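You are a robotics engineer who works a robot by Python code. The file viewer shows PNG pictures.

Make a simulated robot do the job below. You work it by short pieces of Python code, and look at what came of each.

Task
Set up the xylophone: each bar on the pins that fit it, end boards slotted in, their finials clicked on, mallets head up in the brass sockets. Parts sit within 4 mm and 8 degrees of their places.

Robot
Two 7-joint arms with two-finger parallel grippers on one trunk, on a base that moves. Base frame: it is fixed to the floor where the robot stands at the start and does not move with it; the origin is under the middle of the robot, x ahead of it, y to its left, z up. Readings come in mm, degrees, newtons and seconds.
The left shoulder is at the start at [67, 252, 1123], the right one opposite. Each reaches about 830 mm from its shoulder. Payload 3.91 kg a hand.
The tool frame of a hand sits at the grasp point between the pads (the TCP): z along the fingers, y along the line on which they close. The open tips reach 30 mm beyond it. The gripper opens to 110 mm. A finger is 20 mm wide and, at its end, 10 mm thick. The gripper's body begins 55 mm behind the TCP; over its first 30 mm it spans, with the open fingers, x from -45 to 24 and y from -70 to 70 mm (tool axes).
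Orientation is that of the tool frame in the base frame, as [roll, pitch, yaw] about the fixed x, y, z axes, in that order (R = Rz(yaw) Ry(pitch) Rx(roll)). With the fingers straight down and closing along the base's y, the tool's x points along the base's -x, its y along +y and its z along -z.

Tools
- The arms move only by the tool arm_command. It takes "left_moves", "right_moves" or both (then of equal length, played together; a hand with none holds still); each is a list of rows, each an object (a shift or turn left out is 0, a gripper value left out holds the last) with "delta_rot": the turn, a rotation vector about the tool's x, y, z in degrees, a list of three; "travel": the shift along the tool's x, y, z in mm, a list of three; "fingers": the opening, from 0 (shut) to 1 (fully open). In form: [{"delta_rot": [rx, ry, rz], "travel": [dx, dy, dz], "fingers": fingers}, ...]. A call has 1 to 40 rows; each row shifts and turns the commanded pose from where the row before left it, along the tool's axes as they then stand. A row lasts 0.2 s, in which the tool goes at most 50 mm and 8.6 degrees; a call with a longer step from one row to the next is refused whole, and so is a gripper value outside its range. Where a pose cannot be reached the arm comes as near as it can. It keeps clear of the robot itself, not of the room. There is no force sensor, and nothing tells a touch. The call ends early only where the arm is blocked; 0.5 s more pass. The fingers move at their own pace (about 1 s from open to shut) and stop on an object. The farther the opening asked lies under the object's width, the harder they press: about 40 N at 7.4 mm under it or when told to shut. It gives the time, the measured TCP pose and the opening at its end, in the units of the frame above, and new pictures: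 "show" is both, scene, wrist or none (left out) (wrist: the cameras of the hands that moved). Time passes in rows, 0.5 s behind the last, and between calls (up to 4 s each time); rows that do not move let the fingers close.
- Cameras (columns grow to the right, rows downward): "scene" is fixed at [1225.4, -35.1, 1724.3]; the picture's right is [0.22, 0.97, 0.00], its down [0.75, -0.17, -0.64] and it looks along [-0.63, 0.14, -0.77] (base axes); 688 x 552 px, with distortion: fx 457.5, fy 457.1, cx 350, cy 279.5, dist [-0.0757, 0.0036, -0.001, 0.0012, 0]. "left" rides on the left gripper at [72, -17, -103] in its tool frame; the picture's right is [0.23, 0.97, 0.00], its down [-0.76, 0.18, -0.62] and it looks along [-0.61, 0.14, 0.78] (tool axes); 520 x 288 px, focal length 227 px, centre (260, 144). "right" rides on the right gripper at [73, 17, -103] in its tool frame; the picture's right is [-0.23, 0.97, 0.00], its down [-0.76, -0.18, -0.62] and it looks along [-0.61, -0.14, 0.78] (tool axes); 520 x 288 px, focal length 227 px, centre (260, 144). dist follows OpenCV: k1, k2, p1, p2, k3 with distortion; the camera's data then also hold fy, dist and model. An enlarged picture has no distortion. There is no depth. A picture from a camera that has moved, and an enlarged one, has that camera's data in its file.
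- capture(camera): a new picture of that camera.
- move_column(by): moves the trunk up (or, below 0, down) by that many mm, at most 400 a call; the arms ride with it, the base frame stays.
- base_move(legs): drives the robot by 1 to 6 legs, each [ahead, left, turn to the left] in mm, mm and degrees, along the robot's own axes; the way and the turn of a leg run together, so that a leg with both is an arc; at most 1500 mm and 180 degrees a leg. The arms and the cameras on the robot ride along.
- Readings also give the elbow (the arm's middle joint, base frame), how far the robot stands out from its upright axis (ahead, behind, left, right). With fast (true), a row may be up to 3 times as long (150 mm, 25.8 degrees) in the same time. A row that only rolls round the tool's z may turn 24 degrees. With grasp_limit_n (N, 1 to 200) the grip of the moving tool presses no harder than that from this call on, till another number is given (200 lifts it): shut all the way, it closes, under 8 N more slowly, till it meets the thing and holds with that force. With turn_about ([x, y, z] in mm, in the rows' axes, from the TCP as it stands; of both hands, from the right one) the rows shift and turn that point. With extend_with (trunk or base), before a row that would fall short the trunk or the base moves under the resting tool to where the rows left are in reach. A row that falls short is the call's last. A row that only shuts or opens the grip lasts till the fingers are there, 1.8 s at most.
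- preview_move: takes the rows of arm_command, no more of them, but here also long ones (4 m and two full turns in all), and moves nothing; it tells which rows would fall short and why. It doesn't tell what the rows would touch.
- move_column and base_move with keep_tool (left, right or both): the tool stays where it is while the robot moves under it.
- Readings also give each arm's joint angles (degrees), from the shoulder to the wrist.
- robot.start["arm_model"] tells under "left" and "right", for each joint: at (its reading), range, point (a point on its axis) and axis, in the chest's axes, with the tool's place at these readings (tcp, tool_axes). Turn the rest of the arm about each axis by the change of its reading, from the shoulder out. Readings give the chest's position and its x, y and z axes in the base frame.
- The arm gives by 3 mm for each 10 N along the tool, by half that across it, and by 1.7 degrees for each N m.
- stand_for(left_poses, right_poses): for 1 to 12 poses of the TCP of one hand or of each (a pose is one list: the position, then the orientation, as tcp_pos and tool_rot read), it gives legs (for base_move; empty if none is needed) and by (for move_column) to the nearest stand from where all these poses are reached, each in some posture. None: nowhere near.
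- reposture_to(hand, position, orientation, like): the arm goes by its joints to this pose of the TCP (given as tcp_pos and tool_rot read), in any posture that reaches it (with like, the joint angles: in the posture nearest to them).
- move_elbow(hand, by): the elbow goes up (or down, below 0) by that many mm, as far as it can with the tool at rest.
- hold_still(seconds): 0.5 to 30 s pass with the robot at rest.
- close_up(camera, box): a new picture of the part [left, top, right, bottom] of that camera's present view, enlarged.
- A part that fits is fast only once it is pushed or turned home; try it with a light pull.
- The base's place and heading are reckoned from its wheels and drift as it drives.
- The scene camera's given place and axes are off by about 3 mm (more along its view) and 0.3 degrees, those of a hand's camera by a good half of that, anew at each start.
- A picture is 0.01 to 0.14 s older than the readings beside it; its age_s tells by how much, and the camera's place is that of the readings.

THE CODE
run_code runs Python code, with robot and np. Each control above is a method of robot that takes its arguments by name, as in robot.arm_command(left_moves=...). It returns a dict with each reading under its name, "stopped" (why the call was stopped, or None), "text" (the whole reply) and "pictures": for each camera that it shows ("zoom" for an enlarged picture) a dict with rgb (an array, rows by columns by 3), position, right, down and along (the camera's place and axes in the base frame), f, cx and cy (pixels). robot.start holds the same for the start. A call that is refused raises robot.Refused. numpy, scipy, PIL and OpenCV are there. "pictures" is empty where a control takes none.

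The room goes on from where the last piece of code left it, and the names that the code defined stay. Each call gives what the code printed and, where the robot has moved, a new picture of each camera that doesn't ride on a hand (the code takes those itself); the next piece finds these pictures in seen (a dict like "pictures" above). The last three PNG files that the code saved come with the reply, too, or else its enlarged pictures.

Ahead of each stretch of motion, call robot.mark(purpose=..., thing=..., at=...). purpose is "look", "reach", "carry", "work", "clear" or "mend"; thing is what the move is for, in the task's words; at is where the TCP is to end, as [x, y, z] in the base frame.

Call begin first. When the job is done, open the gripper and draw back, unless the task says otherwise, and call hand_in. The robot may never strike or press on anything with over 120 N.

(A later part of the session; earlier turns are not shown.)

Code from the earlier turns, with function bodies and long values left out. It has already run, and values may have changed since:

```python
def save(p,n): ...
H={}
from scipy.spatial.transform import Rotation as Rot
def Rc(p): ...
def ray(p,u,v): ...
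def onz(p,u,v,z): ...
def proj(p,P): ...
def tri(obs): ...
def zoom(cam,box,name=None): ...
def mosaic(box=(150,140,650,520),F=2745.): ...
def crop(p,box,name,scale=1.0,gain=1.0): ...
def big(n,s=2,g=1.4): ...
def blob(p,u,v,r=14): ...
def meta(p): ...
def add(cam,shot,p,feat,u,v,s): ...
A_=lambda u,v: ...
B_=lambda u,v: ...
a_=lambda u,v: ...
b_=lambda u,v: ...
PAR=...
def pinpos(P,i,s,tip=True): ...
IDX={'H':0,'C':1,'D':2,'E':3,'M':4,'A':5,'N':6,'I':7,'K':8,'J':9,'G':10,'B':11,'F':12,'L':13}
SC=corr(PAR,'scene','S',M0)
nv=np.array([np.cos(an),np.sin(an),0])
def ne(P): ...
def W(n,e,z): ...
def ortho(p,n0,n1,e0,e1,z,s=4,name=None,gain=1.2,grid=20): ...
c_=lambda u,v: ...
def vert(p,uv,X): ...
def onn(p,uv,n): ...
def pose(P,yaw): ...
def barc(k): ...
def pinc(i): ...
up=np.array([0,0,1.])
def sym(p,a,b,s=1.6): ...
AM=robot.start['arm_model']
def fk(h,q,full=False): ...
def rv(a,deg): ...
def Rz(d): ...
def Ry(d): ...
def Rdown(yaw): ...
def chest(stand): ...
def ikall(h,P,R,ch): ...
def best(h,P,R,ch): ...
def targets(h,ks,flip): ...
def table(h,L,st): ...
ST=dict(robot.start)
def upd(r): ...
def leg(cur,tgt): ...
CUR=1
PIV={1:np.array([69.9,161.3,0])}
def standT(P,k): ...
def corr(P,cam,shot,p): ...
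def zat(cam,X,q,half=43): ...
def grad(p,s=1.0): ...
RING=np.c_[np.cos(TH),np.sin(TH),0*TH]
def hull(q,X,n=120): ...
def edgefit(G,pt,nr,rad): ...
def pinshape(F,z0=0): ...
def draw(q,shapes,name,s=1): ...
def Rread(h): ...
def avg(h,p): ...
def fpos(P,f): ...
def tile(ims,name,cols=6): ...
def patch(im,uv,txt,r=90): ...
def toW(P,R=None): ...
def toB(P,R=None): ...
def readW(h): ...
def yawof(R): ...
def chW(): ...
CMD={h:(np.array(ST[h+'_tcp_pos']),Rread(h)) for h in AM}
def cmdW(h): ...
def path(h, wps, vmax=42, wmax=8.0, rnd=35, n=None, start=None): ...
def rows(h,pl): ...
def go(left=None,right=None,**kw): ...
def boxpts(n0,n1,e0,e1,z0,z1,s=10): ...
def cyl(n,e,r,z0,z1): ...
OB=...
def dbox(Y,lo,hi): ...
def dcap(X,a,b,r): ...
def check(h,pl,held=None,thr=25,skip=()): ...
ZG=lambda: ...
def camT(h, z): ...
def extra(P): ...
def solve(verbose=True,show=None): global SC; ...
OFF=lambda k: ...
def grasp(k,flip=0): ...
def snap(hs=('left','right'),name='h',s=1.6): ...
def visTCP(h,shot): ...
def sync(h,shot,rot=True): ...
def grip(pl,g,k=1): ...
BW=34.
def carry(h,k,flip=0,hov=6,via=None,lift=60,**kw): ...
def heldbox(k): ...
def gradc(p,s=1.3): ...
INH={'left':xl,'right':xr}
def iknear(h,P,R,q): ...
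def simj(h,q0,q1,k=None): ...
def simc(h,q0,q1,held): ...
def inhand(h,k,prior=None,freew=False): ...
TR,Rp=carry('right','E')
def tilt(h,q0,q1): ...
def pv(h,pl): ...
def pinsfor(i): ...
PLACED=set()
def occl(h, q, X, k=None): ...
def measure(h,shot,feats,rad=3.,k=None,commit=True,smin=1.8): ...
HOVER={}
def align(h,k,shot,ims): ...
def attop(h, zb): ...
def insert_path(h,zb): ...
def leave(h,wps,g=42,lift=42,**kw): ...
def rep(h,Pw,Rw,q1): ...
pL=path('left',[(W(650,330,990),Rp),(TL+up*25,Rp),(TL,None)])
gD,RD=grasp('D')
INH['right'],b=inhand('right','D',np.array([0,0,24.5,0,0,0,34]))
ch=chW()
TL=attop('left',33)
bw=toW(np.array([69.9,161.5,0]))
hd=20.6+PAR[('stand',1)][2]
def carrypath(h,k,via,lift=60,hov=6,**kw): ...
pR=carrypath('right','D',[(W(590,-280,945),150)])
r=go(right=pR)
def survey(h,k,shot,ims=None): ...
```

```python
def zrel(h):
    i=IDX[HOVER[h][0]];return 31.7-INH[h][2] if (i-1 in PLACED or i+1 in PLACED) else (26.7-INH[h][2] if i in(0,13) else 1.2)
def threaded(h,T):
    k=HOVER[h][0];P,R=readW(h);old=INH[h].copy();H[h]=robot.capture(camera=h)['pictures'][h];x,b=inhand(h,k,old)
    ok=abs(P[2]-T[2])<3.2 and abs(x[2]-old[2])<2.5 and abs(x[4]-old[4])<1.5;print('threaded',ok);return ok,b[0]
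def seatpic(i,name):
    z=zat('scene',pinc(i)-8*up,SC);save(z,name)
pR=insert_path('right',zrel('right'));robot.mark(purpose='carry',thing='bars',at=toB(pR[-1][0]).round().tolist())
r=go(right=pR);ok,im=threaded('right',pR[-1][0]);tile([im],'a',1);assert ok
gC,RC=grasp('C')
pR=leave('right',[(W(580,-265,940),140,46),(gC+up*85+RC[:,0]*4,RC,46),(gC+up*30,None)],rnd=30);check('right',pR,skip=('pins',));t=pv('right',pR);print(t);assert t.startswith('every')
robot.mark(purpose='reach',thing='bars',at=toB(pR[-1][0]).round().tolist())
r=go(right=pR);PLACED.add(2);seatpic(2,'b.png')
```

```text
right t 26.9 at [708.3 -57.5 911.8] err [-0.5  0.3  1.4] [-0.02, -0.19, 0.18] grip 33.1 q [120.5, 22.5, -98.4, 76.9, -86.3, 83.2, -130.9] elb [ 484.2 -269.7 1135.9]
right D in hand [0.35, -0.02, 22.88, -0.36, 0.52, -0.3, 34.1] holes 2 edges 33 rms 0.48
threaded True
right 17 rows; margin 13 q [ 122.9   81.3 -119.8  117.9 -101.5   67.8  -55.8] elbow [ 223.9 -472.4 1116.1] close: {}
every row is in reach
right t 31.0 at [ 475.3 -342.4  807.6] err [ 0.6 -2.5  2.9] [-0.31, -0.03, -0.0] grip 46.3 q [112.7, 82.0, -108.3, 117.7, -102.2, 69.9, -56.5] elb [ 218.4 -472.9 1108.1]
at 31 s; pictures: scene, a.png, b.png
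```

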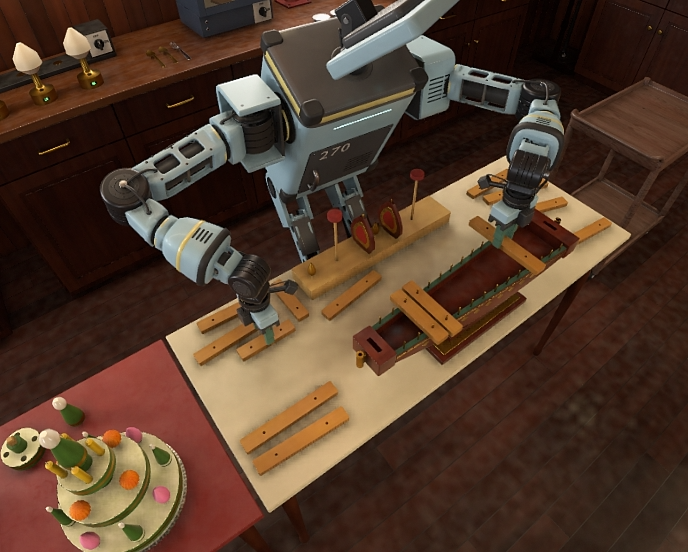

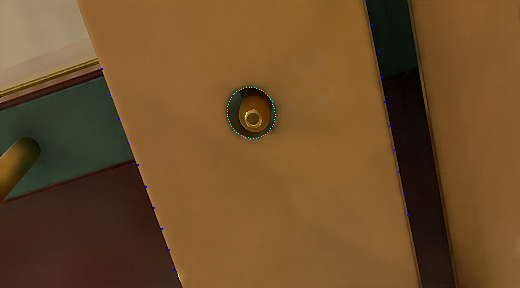

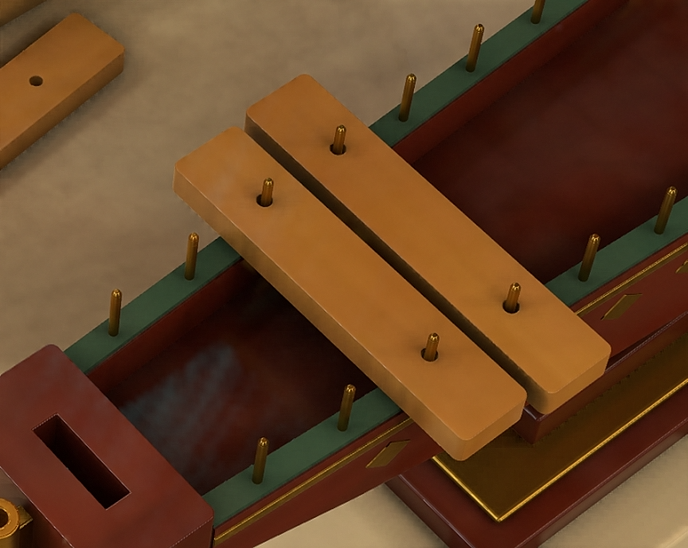

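```python
def basego(n,e,hdg,keep=None):
    global CUR
    cur=np.array(ST['robot x, y, heading']);t=toB(W(n,e,0));lg=leg(cur,[t[0],t[1],hdg-PAR[('stand',CUR)][2]]);print(lg)
    r=upd(robot.base_move(legs=[lg],**({'keep_tool':keep} if keep else {})));print(r['text'])
    A,t=standT(PAR,CUR);pv_=np.r_[ST['robot x, y, heading'][:2],0];old=PAR[('stand',CUR)]
    CUR+=1;PIV[CUR]=pv_;PAR[('stand',CUR)]=np.r_[(A@pv_+t-pv_)[:2],old[2]]
    for h in AM: CMD[h]=(np.array(ST[h+'_tcp_pos']),Rread(h))
robot.mark(purpose='carry',thing='bars',at=toB(attop('left',33)).round().tolist())
basego(149,107,17.7,'both')
ims,o=measure('right','R6',[('hole',k,i) for k in'ABCF' for i in(0,1)],5)
survey('left','J','L4',ims);sync('right','R6');tile(ims,'a');snap()
print(pv('left',insert_path('left',1.2)))
```

```text
[18.5, -6.3, -2.3]
t: 32.1
left_tcp_pos: [524.4, 509.0, 950.5]
left_tool_rot: [-179.6, 0.2, -154.5]
left_grip_width: 33.1
left_joint angles: [-59.5, 140.1, 89.1, 99.3, 92.1, -90.2, 66.6]
left_elbow: [273.9, 687.7, 1141.8]
right_tcp_pos: [577.2, -101.7, 807.1]
right_tool_rot: [180.0, 0.2, 115.6]
right_grip_width: 46.3
right_joint angles: [112.0, 80.1, -107.9, 120.2, -103.6, 70.5, -54.5]
right_elbow: [412.4, -339.5, 1109.7]
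trunk travel left (down, up): [-389.0, 126.0]
robot x, y, heading: [89.0, 160.0, 18.2]
stands out: [573.0, 295.0, 509.0, 645.0]
chest position: [133.9, 176.7, 1134.1]
chest axes: [[0.8398, 0.2776, -0.4666], [-0.314, 0.9494, -0.0003], [0.443, 0.1467, 0.8845]]
5 pins
left J in hand [-11.44, -0.18, 20.89, -0.11, -0.05, -0.04, 34.0] holes 1 edges 34 rms 0.36
rms 0.37570038012369006
('stand', 2) [0.46, -1.77, -0.59] [0.76, 0.87, 0.06]
('shot', 'L4') [-0.36, -0.5, -0.41, -0.01, 0.02, -0.03] [0.55, 0.54, 0.33, 0.05, 0.05, 0.05]
  J hole 0 minus pin apex [-4.8  9.9 23.7] scene says [ 0.1 -0.1]
  J hole 1 minus pin apex [-4.8 10.  24.4] scene says [-0.  -0.2]
  turn needed [0.05, 0.36, -0.04]
left vision-cmd [0.4 0.2 0.1] [0.21, 0.01, 0.13]
right vision-cmd [ 0.1  0.1 -0.5] [-0.16, -0.15, -0.06]
every row is in reach
at 32 s; pictures: scene, a.png, h.png
```

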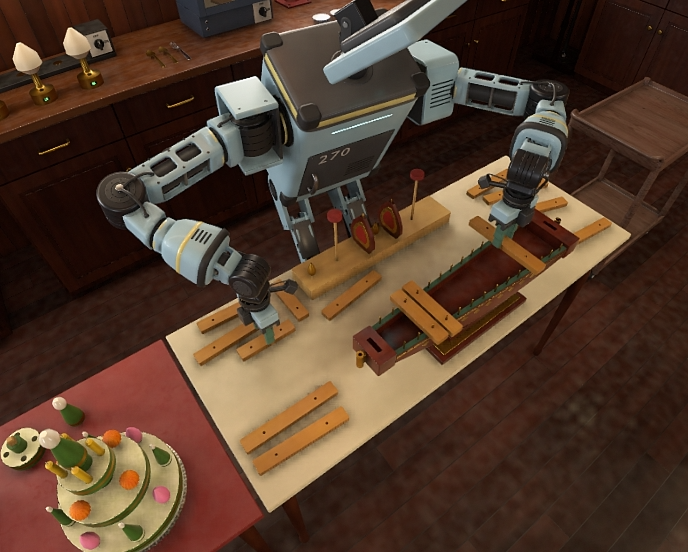

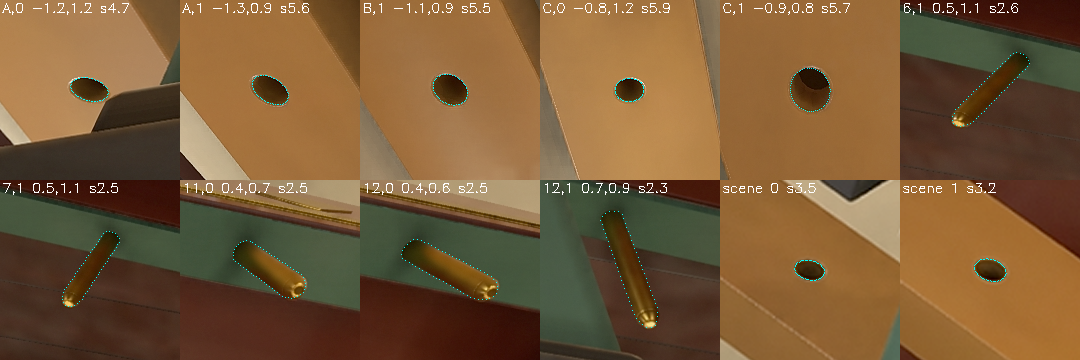

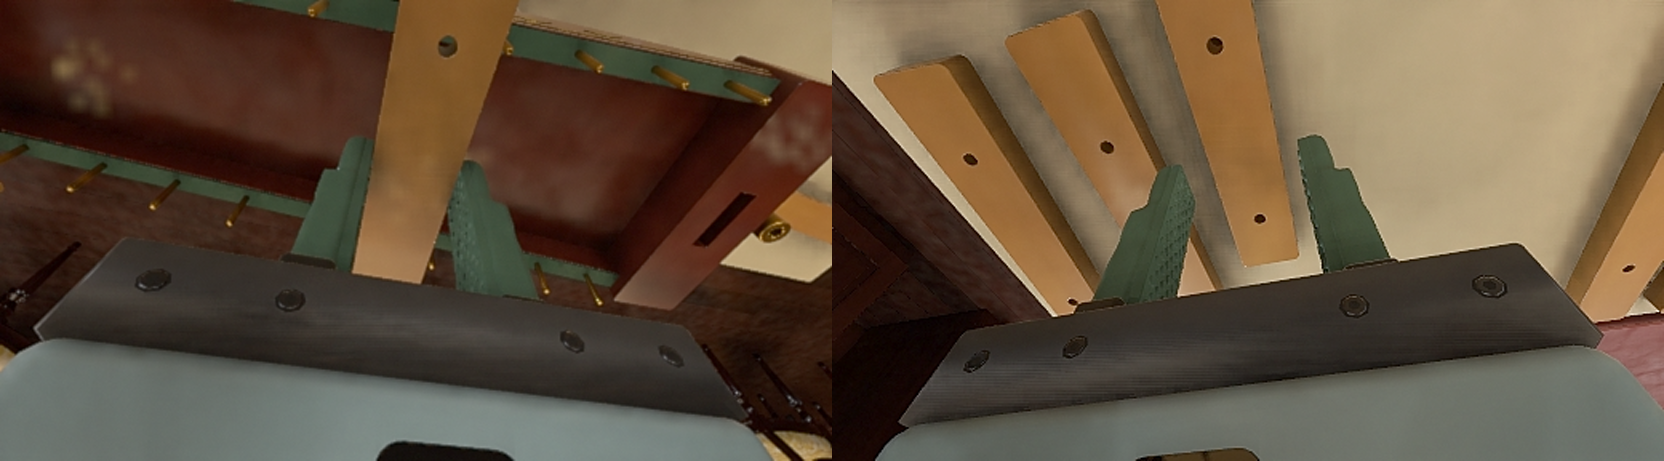

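```python
def pickpath(h,k,flip=0,**kw):
    g,R=grasp(k,flip);pl=path(h,[(g+up*12,R),(g,None)],vmax=14,rnd=6);return pl+[pl[-1]]+[(g,R,20)]
pR=pickpath('right','C');pL=path('left',[(attop('left',36),HOVER['left'][1]),(attop('left',31.5),None)],vmax=12,rnd=4)
robot.mark(purpose='carry',thing='bars',at=toB(attop('left',1.2)).round().tolist())
r=go(left=pL,right=pR)
H['right']=robot.capture(camera='right')['pictures']['right'];INH['right'],b=inhand('right','C')
ims=survey('left','J','L5');tile(ims,'a')
def putdown(h):
    P,R=cmdW(h);a=attop(h,29.5);assert np.linalg.norm((P-a)[:2])<5 and -1<(P-a)[2]<12
    return insert_path(h,zrel(h))
pL=putdown('left');pR=carrypath('right','C',[(W(570,-270,945),150)]);print(pv('right',pR))
```

```text
left t 33.8 at [697.5 222.  929.7] err [ 0.7 -0.5 -1.8] [-0.12, 0.03, -0.19] grip 33.1 q [-57.4, 142.4, 82.6, 97.2, 93.4, -85.0, 66.4] elb [ 546.9  487.5 1146.7]
right t 33.8 at [ 473.5 -340.2  773.8] err [-1.  -0.3 -1.4] [0.09, 0.04, 0.07] grip 33.2 q [108.3, 78.2, -109.9, 117.8, -106.3, 65.4, -53.6] elb [ 233.8 -481.1 1096.6]
right C in hand [0.15, -0.07, 20.25, 0.64, -0.07, 0.06, 34.04] holes 2 edges 34 rms 0.26
6 pins
left J in hand [-11.21, -0.1, 20.43, 0.05, -0.03, -0.15, 34.02] holes 1 edges 34 rms 0.37
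rms 0.3813830866501194
('stand', 2) [0.37, -1.87, -0.54] [0.71, 0.79, 0.06]
('shot', 'L5') [-0.28, 0.32, 0.51, 0.02, -0.01, 0.04] [0.42, 0.44, 0.31, 0.05, 0.05, 0.05]
  J hole 0 minus pin apex [ 0.3 -0.2  4.9] scene says [ 0.6 -0.4]
  J hole 1 minus pin apex [ 0.3 -0.1  4.9] scene says [ 0.4 -0.6]
  turn needed [0.1, 0.06, -0.03]
left vision-cmd [ 0.8 -0.5 -0.4] [-0.09, -0.07, -0.13]
right 15 rows; margin 15 q [ 110.    24.4  -78.5   79.9  -98.5   96.9 -133. ] elbow [ 478.6 -300.6 1089.5] close: {('pins', 'held'): (6, 14)}
every row is in reach
at 34 s; pictures: scene, a.png
```

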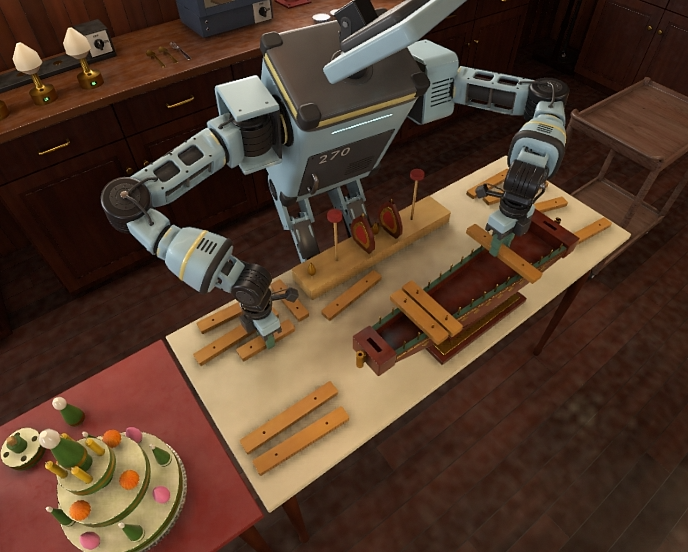

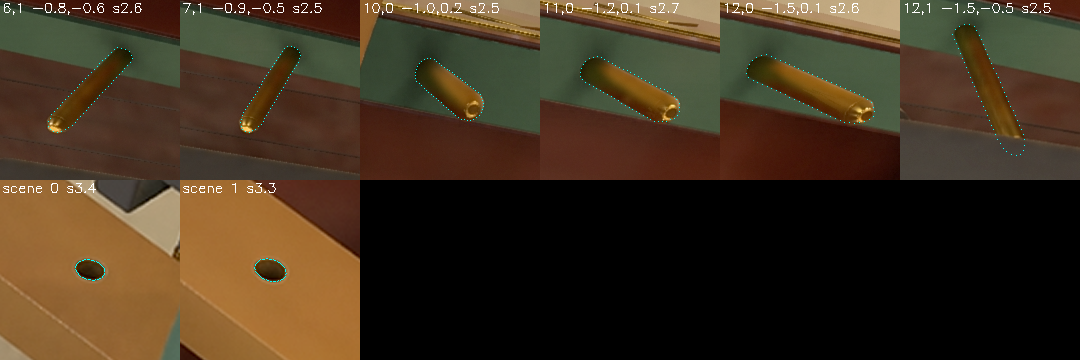

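```python
robot.mark(purpose='carry',thing='bars',at=toB(pR[-1][0]).round().tolist())
r=go(left=pL,right=pR);ok,im=threaded('left',pL[-1][0]);tile([im],'b',1)
tile(survey('right','C','R7'),'a')
ch=chW()
def simc(h,q0,q1,held=([-10,-40,-55],[10,40,30])):
    mn={};Ps=[]
    for t in np.linspace(0,1,25):
        P,R,pts=fk(h,q0+t*(q1-q0),True);P=ch[0]+ch[1]@P;R=ch[1]@R;E=ch[0]+ch[1]@pts[3];w=P-190*R[:,2];Ps.append(P)
        for k,X in OB.items():
            Y=(X-P)@R;d=min(dbox(Y,*held),dbox(Y,[-45,-70,-125],[100,70,-55]),dcap(X,w,E,82));mn[k]=min(mn.get(k,999),d)
    Ps=np.array(Ps);return sorted([(round(v),k) for k,v in mn.items()])[:2],round(Ps[:,2].min()),round(max(dcap(p[None],Ps[0],Ps[-1],0) for p in Ps))
gM,RM_=grasp('M')
for A,yw in[((600,420,980),170),((560,500,980),150),((560,560,960),130)]:
    q0,_=iknear('left',W(*A),Rdown(yw),np.array([-25,115,55,115,100,-80,0]))
    for zz in(900,950):
      for like in([100,65,-80,105,90,-85,-40],[130,65,-110,105,90,-85,-40]):
        q1,_=iknear('left',np.r_[gM[:2],zz],RM_,np.array(like));print(A,zz,q0,q1,simc('left',q0,q1),tilt('left',q0,q1))
```

```text
left t 37.3 at [696.9 222.9 900.5] err [-0.2  0.5 -0.3] [-0.13, 0.04, -0.03] grip 33.1 q [-54.4, 143.8, 72.6, 96.8, 95.2, -76.6, 66.2] elb [ 551.   482.7 1156.7]
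right t 37.3 at [710.  -99.4 931.6] err [ 1.4 -1.7 -0.2] [-0.04, 0.31, 0.16] grip 33.1 q [119.7, 24.9, -94.3, 79.2, -87.2, 87.1, -133.2] elb [ 477.9 -302.2 1135.4]
left J in hand [-11.21, -0.24, 20.39, -0.02, 0.03, -0.02, 34.03] holes 0 edges 33 rms 0.37
threaded True
4 pins
right C in hand [0.41, 0.03, 22.19, -0.42, 0.45, 0.14, 34.02] holes 2 edges 33 rms 0.62
rms 0.38308202377548983
('stand', 2) [0.29, -1.72, -0.54] [0.67, 0.75, 0.05]
('shot', 'R7') [-0.22, 0.28, -0.32, -0.0, 0.01, -0.0] [0.37, 0.39, 0.33, 0.05, 0.05, 0.05]
  C hole 0 minus pin apex [ 1.  -0.6  4.1] 
  C hole 1 minus pin apex [ 1.  -0.7  3.4] scene says [ 0.8 -0.6]
  turn needed [0.06, -0.48, 0.09]
right vision-cmd [ 1.5 -1.1 -1. ] [0.03, 0.27, 0.09]
(600, 420, 980) 900 [-19.3 108.   48.6 121.8 100.6 -83.9  16.9] [ 84.9  97.3 -67.2 103.8  91.5 -79.6 -92.9] ([(72, 'pins'), (76, 'blkL')], 900, 41) 4
(600, 420, 980) 900 [-19.3 108.   48.6 121.8 100.6 -83.9  16.9] [116.1  96.7 -94.9 103.8  88.6 -83.7 -92.8] ([(72, 'pins'), (76, 'blkL')], 900, 55) 6
(600, 420, 980) 950 [-19.3 108.   48.6 121.8 100.6 -83.9  16.9] [ 92.4  97.8 -65.6 104.1  93.1 -88.6 -93. ] ([(72, 'pins'), (76, 'blkL')], 950, 36) 5
(600, 420, 980) 950 [-19.3 108.   48.6 121.8 100.6 -83.9  16.9] [121.7  97.  -91.4 104.1  90.2 -92.7 -92.9] ([(72, 'pins'), (76, 'blkL')], 950, 45) 7
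(560, 500, 980) 900 [  9.9  87.3  27.5 124.5  93.5 -99.6 -14. ] [ 84.9  97.3 -67.2 103.8  91.5 -79.6 -92.9] ([(85, 'blkL'), (101, 'socks')], 900, 23) 1
(560, 500, 980) 900 [  9.9  87.3  27.5 124.5  93.5 -99.6 -14. ] [116.1  96.7 -94.9 103.8  88.6 -83.7 -92.8] ([(91, 'blkL'), (108, 'socks')], 900, 23) 2
(560, 500, 980) 950 [  9.9  87.3  27.5 124.5  93.5 -99.6 -14. ] [ 92.4  97.8 -65.6 104.1  93.1 -88.6 -93. ] ([(96, 'blkL'), (116, 'socks')], 950, 21) 1
(560, 500, 980) 950 [  9.9  87.3  27.5 124.5  93.5 -99.6 -14. ] [121.7  97.  -91.4 104.1  90.2 -92.7 -92.9] ([(98, 'blkL'), (120, 'socks')], 950, 23) 3
(560, 560, 960) 900 [ -15.    80.9   51.8  118.4   88.3 -100.9  -46.2] [ 84.9  97.3 -67.2 103.8  91.5 -79.6 -92.9] ([(83, 'blkL'), (90, 'socks')], 900, 45) 2
(560, 560, 960) 900 [ -15.    80.9   51.8  118.4   88.3 -100.9  -46.2] [116.1  96.7 -94.9 103.8  88.6 -83.7 -92.8] ([(86, 'blkL'), (92, 'socks')], 900, 44) 2
(560, 560, 960) 950 [ -15.    80.9   51.8  118.4   88.3 -100.9  -46.2] [ 92.4  97.8 -65.6 104.1  93.1 -88.6 -93. ] ([(95, 'blkL'), (102, 'socks')], 950, 39) 2
(560, 560, 960) 950 [ -15.    80.9   51.8  118.4   88.3 -100.9  -46.2] [121.7  97.  -91.4 104.1  90.2 -92.7 -92.9] ([(97, 'blkL'), (105, 'socks')], 950, 41) 3
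at 37 s; pictures: scene, b.png, a.png
```

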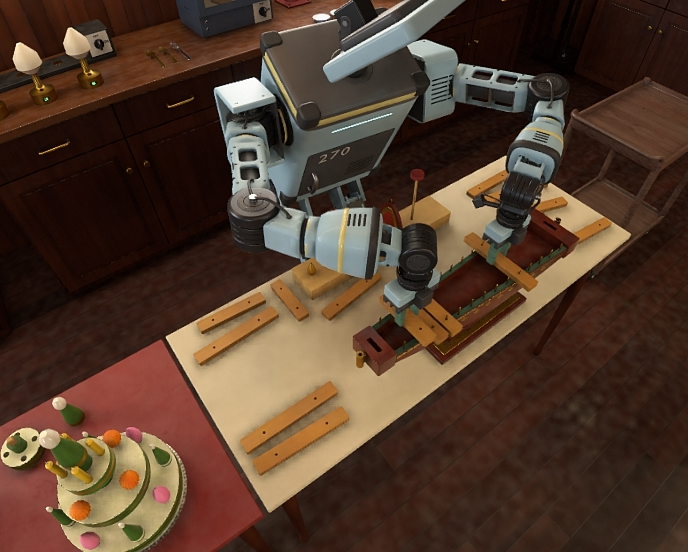

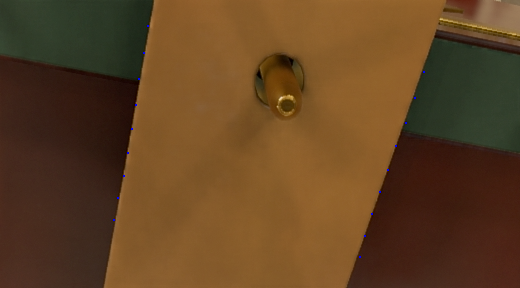

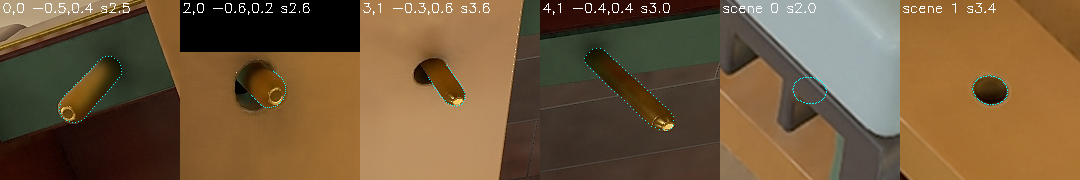

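```python
INH['right'][2]=22.6
pR=putdown('right');pL=leave('left',[(W(600,420,985),170,50)],rnd=30);check('left',pL,skip=('pins',));t=pv('left',pL);print(t);assert t.startswith('every')
robot.mark(purpose='carry',thing='bars',at=toB(pR[-1][0]).round().tolist())
r=go(left=pL,right=pR);PLACED.add(9);ok,im=threaded('right',pR[-1][0]);tile([im],'a',1);seatpic(9,'b.png')
assert ok
ch=chW();q0=np.array(ST['left_joint angles']);Pm=np.r_[gM[:2],905];q1,_=iknear('left',Pm,RM_,np.array([120,97,-97,104,89,-84,-93]));c=simc('left',q0,q1);print(q1,c);assert c[0][0][0]>45
robot.mark(purpose='reach',thing='bars',at=toB(gM).round().tolist())
print(rep('left',Pm,RM_,q1))
```

```text
left 9 rows; margin 4 q [-45.5 104.4  79.9 121.7  96.9 -93.2  18.1] elbow [ 392.4  647.2 1154.3] close: {}
every row is in reach
left t 39.8 at [600.4 420.8 985.6] err [0.4 0.8 0.6] [-0.18, 0.13, -0.14] grip 49.9 q [-42.2, 104.5, 76.6, 121.8, 97.6, -92.6, 18.0] elb [ 393.7  648.9 1159.6]
right t 39.8 at [707.2 -98.  911.4] err [-1.5 -0.2  0.7] [-0.15, -0.15, -0.12] grip 33.1 q [118.8, 25.1, -96.2, 80.3, -88.3, 84.4, -132.2] elb [ 481.6 -306.6 1129.3]
right C in hand [0.51, 0.02, 22.13, -0.38, 0.44, 0.11, 34.1] holes 2 edges 34 rms 0.63
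threaded True
[113.5  96.9 -91.7 104.2  89.1 -84.2 -92.7] ([(78, 'pins'), (82, 'blkL')], 905, 54)
t: 45.9
left_tcp_pos: [252.5, 823.8, 905.4]
left_tool_rot: [-179.9, -0.2, 98.5]
left_grip_width: 49.9
left_joint angles: [104.2, 97.0, -82.4, 104.5, 89.9, -83.8, -92.3]
left_elbow: [-43.5, 738.8, 1131.0]
right_tcp_pos: [682.6, 218.7, 911.5]
right_tool_rot: [-179.8, 0.3, -154.4]
right_grip_width: 33.1
right_joint angles: [119.4, 25.1, -95.9, 80.5, -88.1, 84.8, -132.1]
right_elbow: [566.9, -66.1, 1128.9]
trunk travel left (down, up): [-389.0, 126.0]
robot x, y, heading: [89.1, 160.0, 18.2]
stands out: [632.0, 296.0, 678.0, 437.0]
chest position: [136.0, 178.3, 1131.7]
chest axes: [[0.8381, 0.2771, -0.4699], [-0.3139, 0.9494, 0.0], [0.4462, 0.1475, 0.8827]]
True
at 46 s; pictures: scene, a.png, b.png
```

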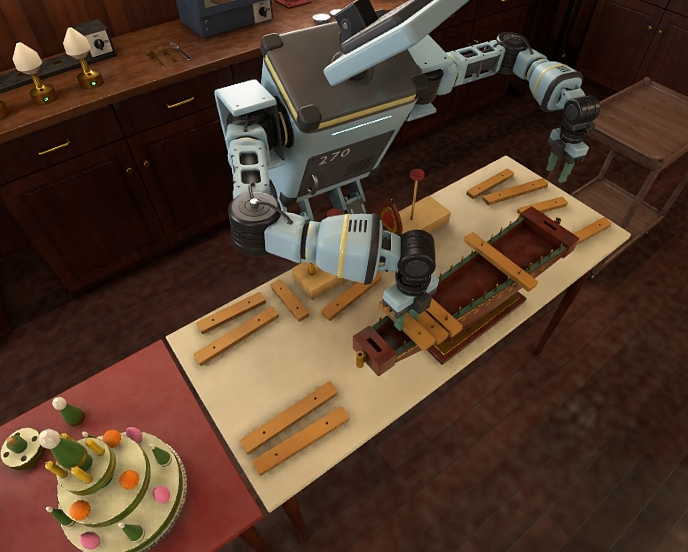

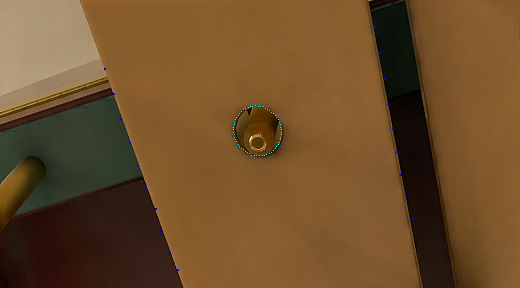

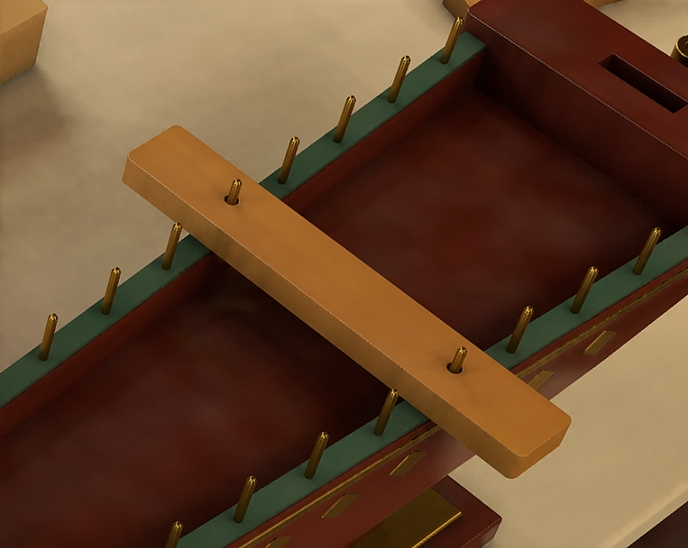

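```python
ims,o=measure('left','L6',[('hole',k,i) for k in'LMN' for i in(0,1)]+[('pin',13,0),('pin',13,1)],4);solve(show=['L6']);sync('left','L6')
def blend(h,g=.6):
    P,R=CMD[h];P2,R2=np.array(ST[h+'_tcp_pos']),Rread(h);CMD[h]=(P+g*(P2-P),Rot.from_rotvec(g*Rot.from_matrix(R2@R.T).as_rotvec()).as_matrix()@R)
blend('right')
def close(pl): return pl+[pl[-1]]*2+[(pl[-1][0],pl[-1][1],20)]
def slowend(h,pl,g,R,op=None):   # last 18 mm gently
    op=pl[-1][2];return pl+[(g+up*7,R,op),(g+up*1.5,R,op),(g,R,op)]
def topick(h,k,via,flip=0,op=48,first=True,hi=85):
    g,R=grasp(k,flip);w=via+[(g+up*hi,R,op),(g+up*16,None)]
    pl=leave(h,w,rnd=30) if first else path(h,w,rnd=30)
    pl=slowend(h,pl,g,R);pl=pl+[pl[-1]]+[(g,R,20)];check(h,pl,skip=('pins',));t=pv(h,pl);print(t);assert t.startswith('every');return pl
pR=topick('right','A',[(W(560,-290,935),145,48)],hi=60)
pL=topick('left','M',[],first=False,hi=60)
robot.mark(purpose='reach',thing='bars',at=toB(pR[-1][0]).round().tolist())
r=go(left=pL,right=pR);PLACED.add(1)
def gripped(h,k):
    assert 32<ST[h+'_grip_width']<35,'grip';blend(h);H[h]=robot.capture(camera=h)['pictures'][h];INH[h],b=inhand(h,k);return b
tile(gripped('left','M')+gripped('right','A'),'a',3);seatpic(1,'b.png')
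```

```text
rms 0.3811072390550704
('stand', 2) [0.18, -1.79, -0.53] [0.65, 0.71, 0.05]
('shot', 'L6') [-0.23, 0.13, 0.17, 0.0, 0.01, 0.0] [0.47, 0.49, 0.41, 0.05, 0.05, 0.05]
left vision-cmd [ 0.5 -0.5  0.2] [0.2, 0.1, 0.21]
right 23 rows; margin 5 q [ 140.7  109.2 -141.9  132.7 -116.9   73.5  -63. ] elbow [  68.  -458.6 1065. ] close: {}
every row is in reach
left 10 rows; margin -6 q [ 154.6   91.3 -153.4   97.9   85.1  -63.6  -91.8] elbow [ 309.5  677.7 1104.1] close: {}
every row is in reach
left t 50.8 at [581.1 633.1 775. ] err [-0.2 -0.7 -0.1] [-0.07, -0.21, -0.07] grip 33.2 q [91.9, 90.8, -91.6, 97.9, 86.4, -62.2, -92.2] elb [ 309.4  676.7 1109.1]
right t 50.8 at [ 344.9 -367.   774.2] err [-0.2  0.3 -0.9] [-0.02, -0.22, 0.0] grip 33.2 q [107.0, 101.9, -115.4, 133.0, -115.1, 62.3, -56.8] elb [  96.7 -474.8 1116.8]
left M in hand [-0.08, 0.09, 21.64, -0.45, -0.62, 0.05, 33.91] holes 2 edges 33 rms 0.63
right A in hand [-2.45, -0.08, 19.6, 0.19, 0.09, -0.02, 34.03] holes 1 edges 33 rms 0.24
at 51 s; pictures: scene, a.png, b.png
```

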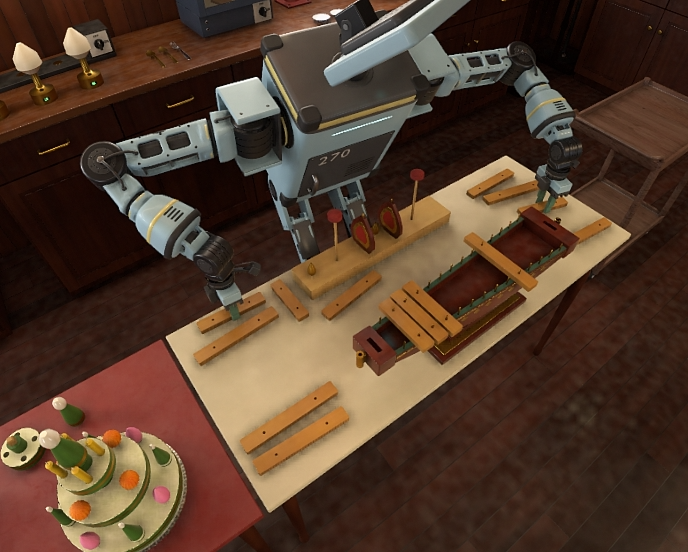

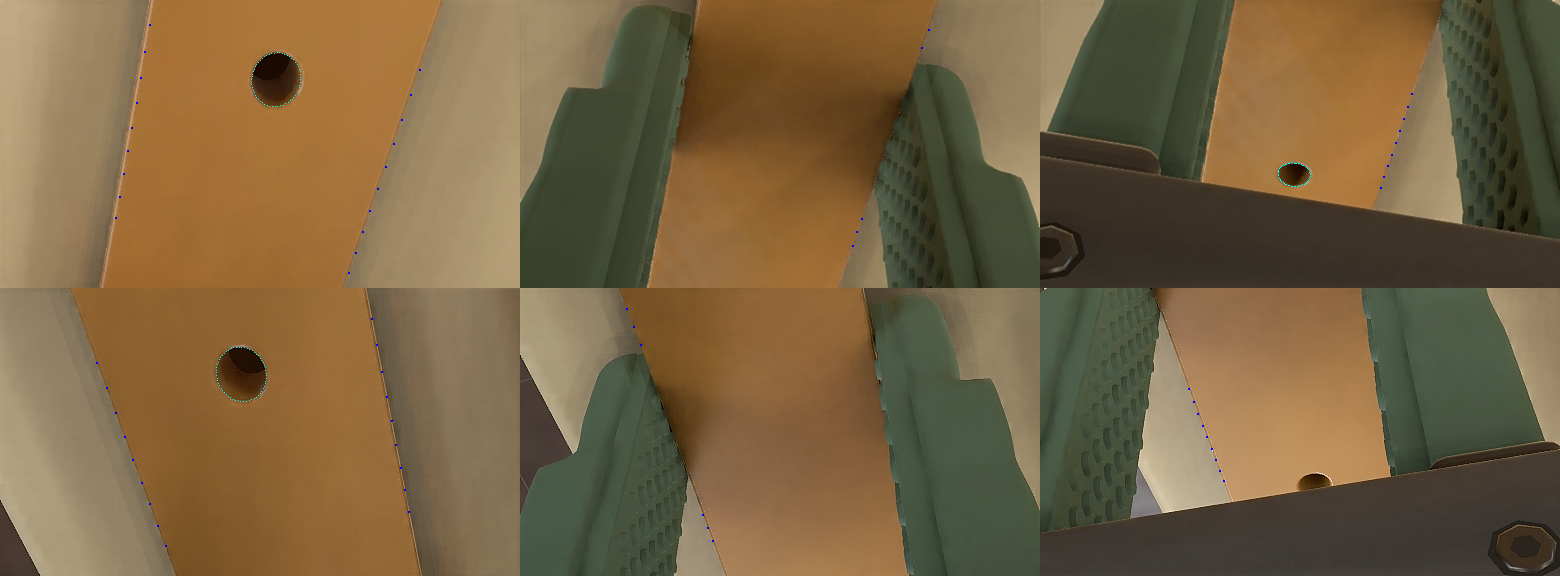

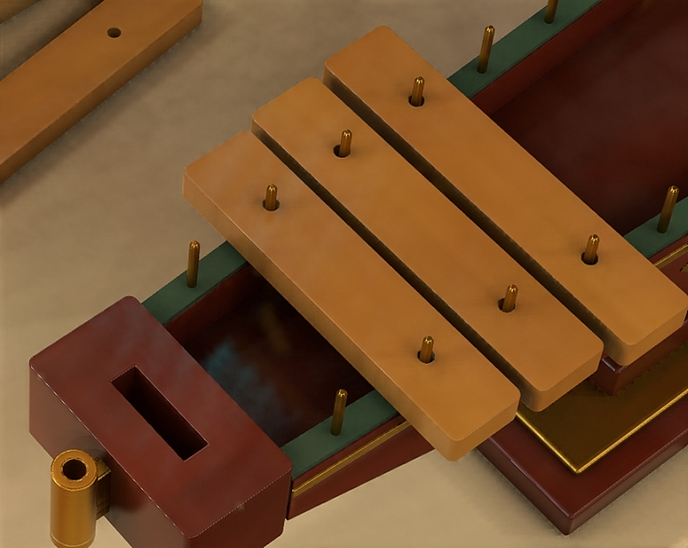

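```python
def survey(h,k,shot,ims=None):
    ims=[] if ims is None else ims
    a,o=measure(h,shot,pinsfor(IDX[k]),3.5,k);ims+=a;print(len(o),'pins')
    pr=INH[h].copy();pr[3:6]=0;pr[6]=BW;INH[h],b=inhand(h,k,pr);x=INH[h];x[2]+=(.5 if h=='right' else .3);x[4]*=.5
    solve(show=[shot]);align(h,k,shot,ims);return ims
INH['right'][2]+=.5
pR=carrypath('right','A',[(W(570,-270,945),150)],lift=50,hov=8);t=pv('right',pR);print(t);assert t.startswith('every')
robot.mark(purpose='carry',thing='bars',at=toB(pR[-1][0]).round().tolist())
r=go(right=pR);tile(survey('right','A','R8'),'a');snap(('right',))
```

```text
right 19 rows; margin 7 q [ 130.5    1.1 -109.5   68.1  -71.    77.3 -124.5] elbow [ 511.4 -170.1 1181.5] close: {('pins', 'held'): (8, 18)}
every row is in reach
right t 54.9 at [706.1  62.3 933.8] err [ 0.3 -0.1  0.1] [0.4, -0.15, -0.03] grip 33.2 q [118.8, 3.2, -91.5, 68.1, -88.7, 88.7, -122.3] elb [ 516.5 -182.4 1130. ]
6 pins
right A in hand [-2.17, 0.24, 18.21, -0.5, 0.07, -0.16, 34.03] holes 1 edges 34 rms 0.58
rms 0.3983977585919497
('stand', 2) [0.31, -1.83, -0.54] [0.64, 0.69, 0.05]
('shot', 'R8') [0.37, -0.1, 0.26, -0.01, -0.03, -0.01] [0.33, 0.34, 0.29, 0.05, 0.05, 0.04]
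  A hole 0 minus pin apex [ 0.5 -0.3  9.2] scene says [ 0.7 -0.9]
  A hole 1 minus pin apex [ 0.5 -0.2  9.8] scene says [ 0.5 -0.9]
  turn needed [-0.25, 0.2, -0.06]
right vision-cmd [ 0.6 -0.7  0.1] [0.27, -0.23, -0.05]
at 55 s; pictures: scene, a.png, h.png
```

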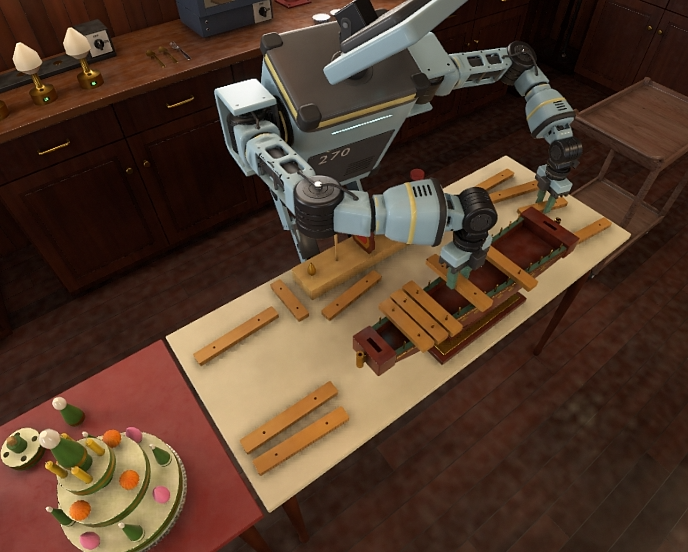

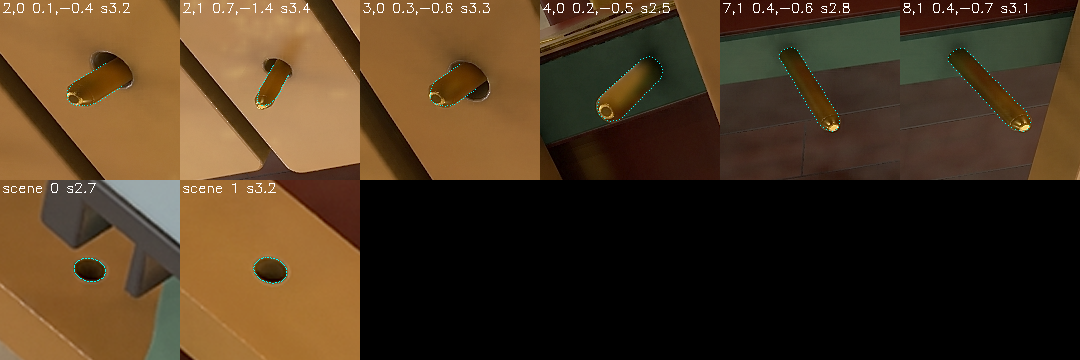

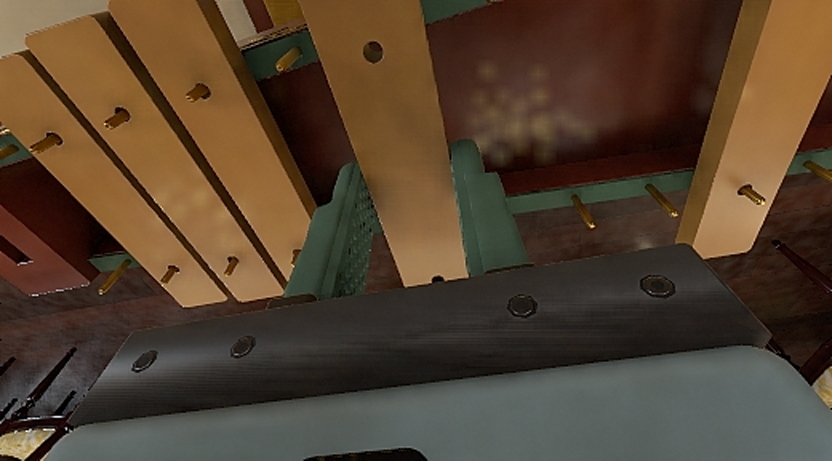

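```python
def align(h,k,shot,ims):
    i=IDX[k];s=81.77+4.49*i;x=INH[h];P,R=visTCP(h,shot);Rb=R@Rot.from_rotvec(x[3:6],degrees=True).as_matrix();C=P+R@x[:3];dz=[]
    for sg,sd in((1,0),(-1,1)):
        X=C+Rb@np.array([sg*s/2,0,0]);B=C+Rb@np.array([sg*s/2,0,14]);msg=''
        z=zat('scene',X,SC);q=corr(PAR,'scene','S',z);kk=q['f']/((X-q['position'])@q['along']);pt,nr=hull(q,X+RING*3.1);d,sc=edgefit(grad(z,1.),pt,nr,int(3*kk))
        ims.append(patch(draw(q,[(pt[::2]+d,(0,255,255))],None,2),(proj(q,X)+d)*2,f'scene {sd} s{sc:.1f}'))
        if sc>2.6:
            e=onz(q,*(proj(q,X)+d),X[2])-X;v=q['position']-X;v=v[:2]/v[2];dz.append(e[:2]@v/(v@v));msg=f'scene says {ne(e)[:2]} = {dz[-1]:.1f} lower'
        print(' ',k,'hole',sd,'minus pin apex',ne(B-pinpos(PAR,i,sd,False)-26.6*up),msg)
    if dz:
        d=float(np.clip(.6*np.mean(dz),-1.5,1.5));x[:3]+=d*np.array([-.2,.13*(1 if h=='left' else -1),1])
    Rt=Rdown(np.degrees(PAR['xy'][2])+90);Rn=Rt@Rot.from_rotvec([0,-x[4],-x[5]],degrees=True).as_matrix()
    print('  turn needed',Rot.from_matrix(Rn@R.T).as_rotvec(degrees=True).round(2).tolist());sync(h,shot)
    HOVER[h]=(k,Rn)
INH['right'][:3]+=[-.2,-.1,1.]
pR=putdown('right');robot.mark(purpose='carry',thing='bars',at=toB(pR[-1][0]).round().tolist())
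r=go(right=pR);ok,im=threaded('right',pR[-1][0]);tile([im],'a',1);blend('right')
def addbars():
    OB['bars']=np.concatenate([boxpts(708-(81.77+4.49*i)/1.12,708+(81.77+4.49*i)/1.12,ne(pinc(i))[1]-17,ne(pinc(i))[1]+17,879,879,17) for i in PLACED])
addbars()
gI,RI=grasp('I')
pR=topick('right','I',[(W(545,-60,935),135,48),(gI+up*110+nv*14,RI)],hi=45)
pL=carrypath('left','M',[(W(655,615,880),110),(W(690,500,948),150)],lift=18,hov=8);print(pv('left',pL))
```

```text
right t 56.6 at [705.1  62.7 900.2] err [-0.8  0.6  0.3] [-0.0, 0.48, 0.08] grip 33.2 q [115.8, 2.8, -93.1, 67.0, -90.2, 86.4, -122.8] elb [ 515.9 -180.7 1110.1]
right A in hand [-2.06, 0.17, 18.03, -0.75, 0.04, -0.13, 34.07] holes 1 edges 34 rms 0.52
threaded True
right 21 rows; margin 16 q [ 114.6   33.9 -118.3  123.9 -110.2   67.1  -10. ] elbow [ 450.1 -350.5 1094.1] close: {('malR', 'body'): (12, 14), ('holder', 'fing'): (14, 19)}
every row is in reach
left 22 rows; margin -29 q [-59.9 175.7  86.4  67.6  93.3 -87.7  70.4] elbow [ 577.4  301.2 1135.8] close: {('socks', 'held'): (9, 5), ('blkL', 'held'): (11, 6), ('pins', 'held'): (8, 21), ('bars', 'held'): (21, 21)}
left hand would fall short: row 18, 19, 20, 21, 22 (row 18: the arm would meet the other arm; short by 31.0 mm and 4.0 degrees; the last pose is in re
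at 57 s; pictures: scene, a.png
```

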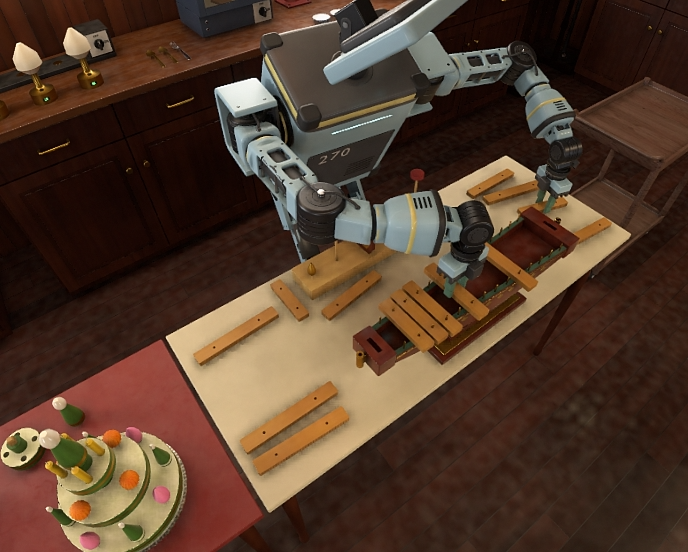

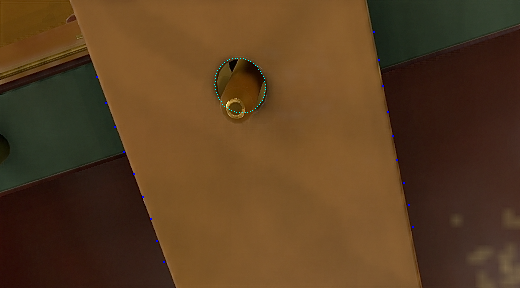

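```python
pR=topick('right','I',[(W(555,-60,935),135,46),(gI+up*95+nv*26,RI)],hi=38,op=46)
pL=carrypath('left','M',[(W(655,640,890),105),(W(685,560,955),135),(W(700,300,955),200)],lift=18,hov=8)
n=max(len(pL),len(pR));t=robot.preview_move(left_moves=rows('left',pL+[pL[-1]]*(n-len(pL))),right_moves=rows('right',pR+[pR[-1]]*(n-len(pR))))['text'];print(t);assert t.startswith('every')
robot.mark(purpose='carry',thing='bars',at=toB(pL[-1][0]).round().tolist())
r=go(left=pL,right=pR);PLACED.add(5);addbars();print([l for l in r['text'].split('\n') if 'reach' in l])
b=gripped('right','I');tile(survey('left','M','L7'),'a');snap()
```

```text
right 21 rows; margin 18 q [ 114.6   33.9 -118.3  123.9 -110.2   67.1  -10. ] elbow [ 450.1 -350.5 1094.1] close: {('malR', 'body'): (13, 14), ('holder', 'fing'): (15, 19)}
every row is in reach
left 24 rows; margin -18 q [ 137.6   -1.7 -123.8   67.6  123.5  -68.7   64. ] elbow [ 557.9  273.7 1221.2] close: {('pins', 'held'): (8, 23), ('bars', 'held'): (21, 23)}
every row is in reach
left t 61.9 at [708.   22.1 937. ] err [-0.3 -0.1  1.8] [-0.36, -0.17, 0.06] grip 33.2 q [113.4, 4.3, -81.4, 68.0, 82.8, -95.5, 70.2] elb [ 576.5  302.1 1098.3]
right t 61.9 at [488.8 -73.5 776. ] err [-1.1 -0.3  1. ] [-0.31, -0.08, -0.25] grip 33.2 q [106.2, 37.2, -108.0, 124.4, -112.5, 75.6, -13.0] elb [ 431.9 -364.3 1055.3]
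[]
right I in hand [-6.11, 0.4, 20.66, 0.53, 0.06, -0.52, 34.01] holes 1 edges 34 rms 0.41
6 pins
left M in hand [0.08, -0.11, 20.8, -0.18, 0.11, -0.17, 34.05] holes 2 edges 21 rms 0.4
rms 0.41165774528953225
('stand', 2) [0.14, -1.67, -0.56] [0.63, 0.68, 0.05]
('shot', 'L7') [-0.46, -0.1, 0.0, -0.01, 0.01, -0.05] [0.32, 0.34, 0.29, 0.05, 0.05, 0.05]
  M hole 0 minus pin apex [-0.8  0.1 10.2] scene says [-0.1  0.3] = -0.4 lower
  M hole 1 minus pin apex [-0.8  0.2 10.1] scene says [0.1 0.1] = -0.0 lower
  turn needed [0.43, 0.1, -0.06]
left vision-cmd [-0.5  0.5  1.6] [-0.4, -0.15, -0.05]
at 62 s; pictures: scene, a.png, h.png
```

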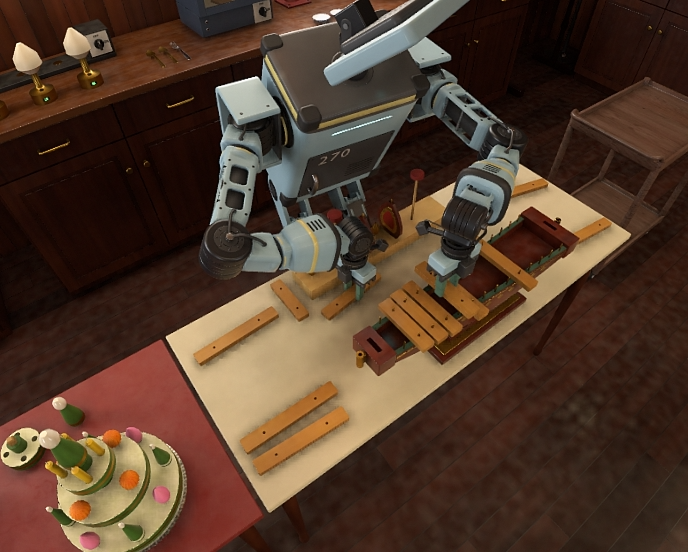

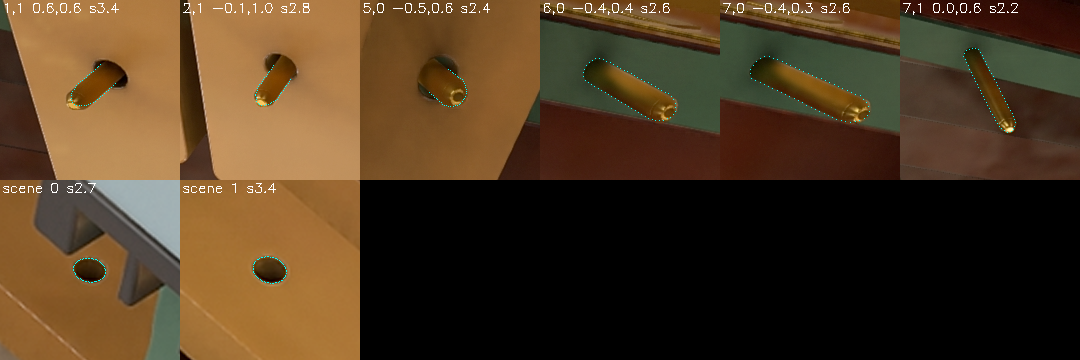

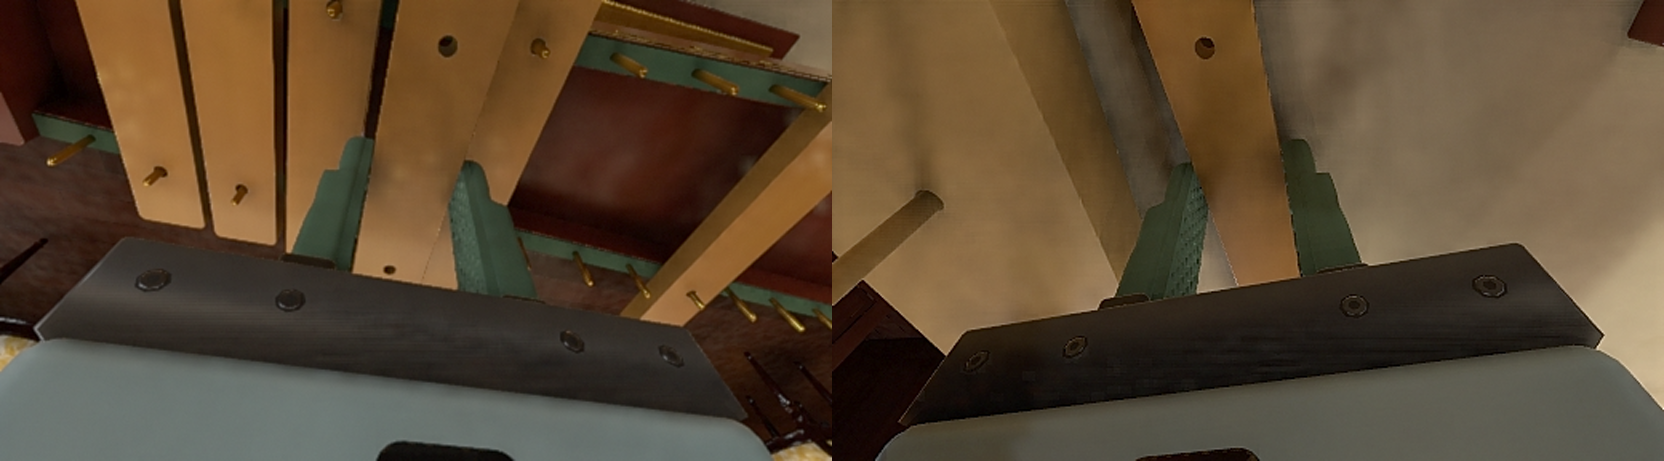

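```python
def both(pL,pR):
    n=max(len(pL),len(pR));t=robot.preview_move(left_moves=rows('left',pL+[pL[-1]]*(n-len(pL))),right_moves=rows('right',pR+[pR[-1]]*(n-len(pR))))['text'];print(t);assert t.startswith('every')
    r=go(left=pL,right=pR);s=[l for l in r['text'].split('\n') if 'reach' in l];assert not s,s;return r
def thread(h):
    pl=putdown(h);robot.mark(purpose='carry',thing='bars',at=toB(pl[-1][0]).round().tolist())
    go(**{h:pl});ok,im=threaded(h,pl[-1][0]);tile([im],'t',1);blend(h);assert ok
thread('left')
pL=topick('left','N',[(W(735,540,945),130,48)],hi=95)
INH['right'][2]+=.5
pR=carrypath('right','I',[(W(545,-72,900),None),(W(600,-30,955),150)],lift=25,hov=8)
robot.mark(purpose='carry',thing='bars',at=toB(pR[-1][0]).round().tolist())
r=both(pL,pR);PLACED.add(4);addbars()
b=gripped('left','N');tile(survey('right','I','R9'),'a');seatpic(3,'b.png')
```

```text
left t 63.2 at [708.1  21.5 909.3] err [-0.4 -0.8 -1.3] [0.35, 0.44, -0.13] grip 33.2 q [111.1, 3.8, -82.7, 67.0, 80.9, -94.0, 69.6] elb [ 575.6  299.9 1086.4]
left M in hand [0.25, -0.23, 20.26, -0.25, 0.53, -0.18, 34.12] holes 2 edges 33 rms 0.41
threaded True
left 26 rows; margin 9 q [  78.9   57.8  -48.8   50.8   70.6  -82.7 -102.6] elbow [ 444.   595.6 1014.1] close: {('bars', 'fing'): (1, 0)}
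every row is in reach
right 16 rows; margin 12 q [ 121.4  -10.7  -95.7   54.6  -83.6   86.8 -122.3] elbow [ 513.  -101.4 1138.7] close: {('malR', 'body'): (23, 0), ('bars', 'held'): (19, 5), ('pins', 'held'): (8, 15)}
every row is in reach
left t 69.0 at [741.4 655.  773.5] err [-1.4  0.4 -1.5] [-0.0, 0.0, -0.03] grip 33.2 q [94.2, 61.8, -80.8, 51.4, 88.7, -73.8, -100.7] elb [ 450.7  603.7 1052.9]
right t 69.0 at [701.8 142.1 935.4] err [-0.4  0.3  0.7] [0.14, 0.18, 0.24] grip 19.6 q [119.6, -10.4, -91.7, 54.8, -87.5, 89.2, -122.3] elb [ 514.1 -105.7 1127.4]
left N in hand [-5.06, 0.26, 22.05, -1.11, -0.03, -0.09, 33.97] holes 1 edges 33 rms 0.5
8 pins
right I in hand [-6.11, 0.03, 21.14, 0.01, -0.0, 0.14, 34.0] holes 0 edges 1 rms 0.07
rms 0.4290575226286306
('stand', 2) [0.23, -1.66, -0.56] [0.63, 0.67, 0.05]
('shot', 'R9') [0.47, 0.06, -0.19, -0.0, -0.01, 0.0] [0.3, 0.31, 0.27, 0.05, 0.05, 0.04]
  I hole 0 minus pin apex [-0.3 -0.1  8.2] 
  I hole 1 minus pin apex [-0.3 -0.1  7.9] 
  turn needed [-0.02, -0.19, 0.02]
right vision-cmd [-0.2  0.2  0.5] [0.02, 0.19, 0.17]
at 69 s; pictures: scene, t.png, a.png, b.png
```

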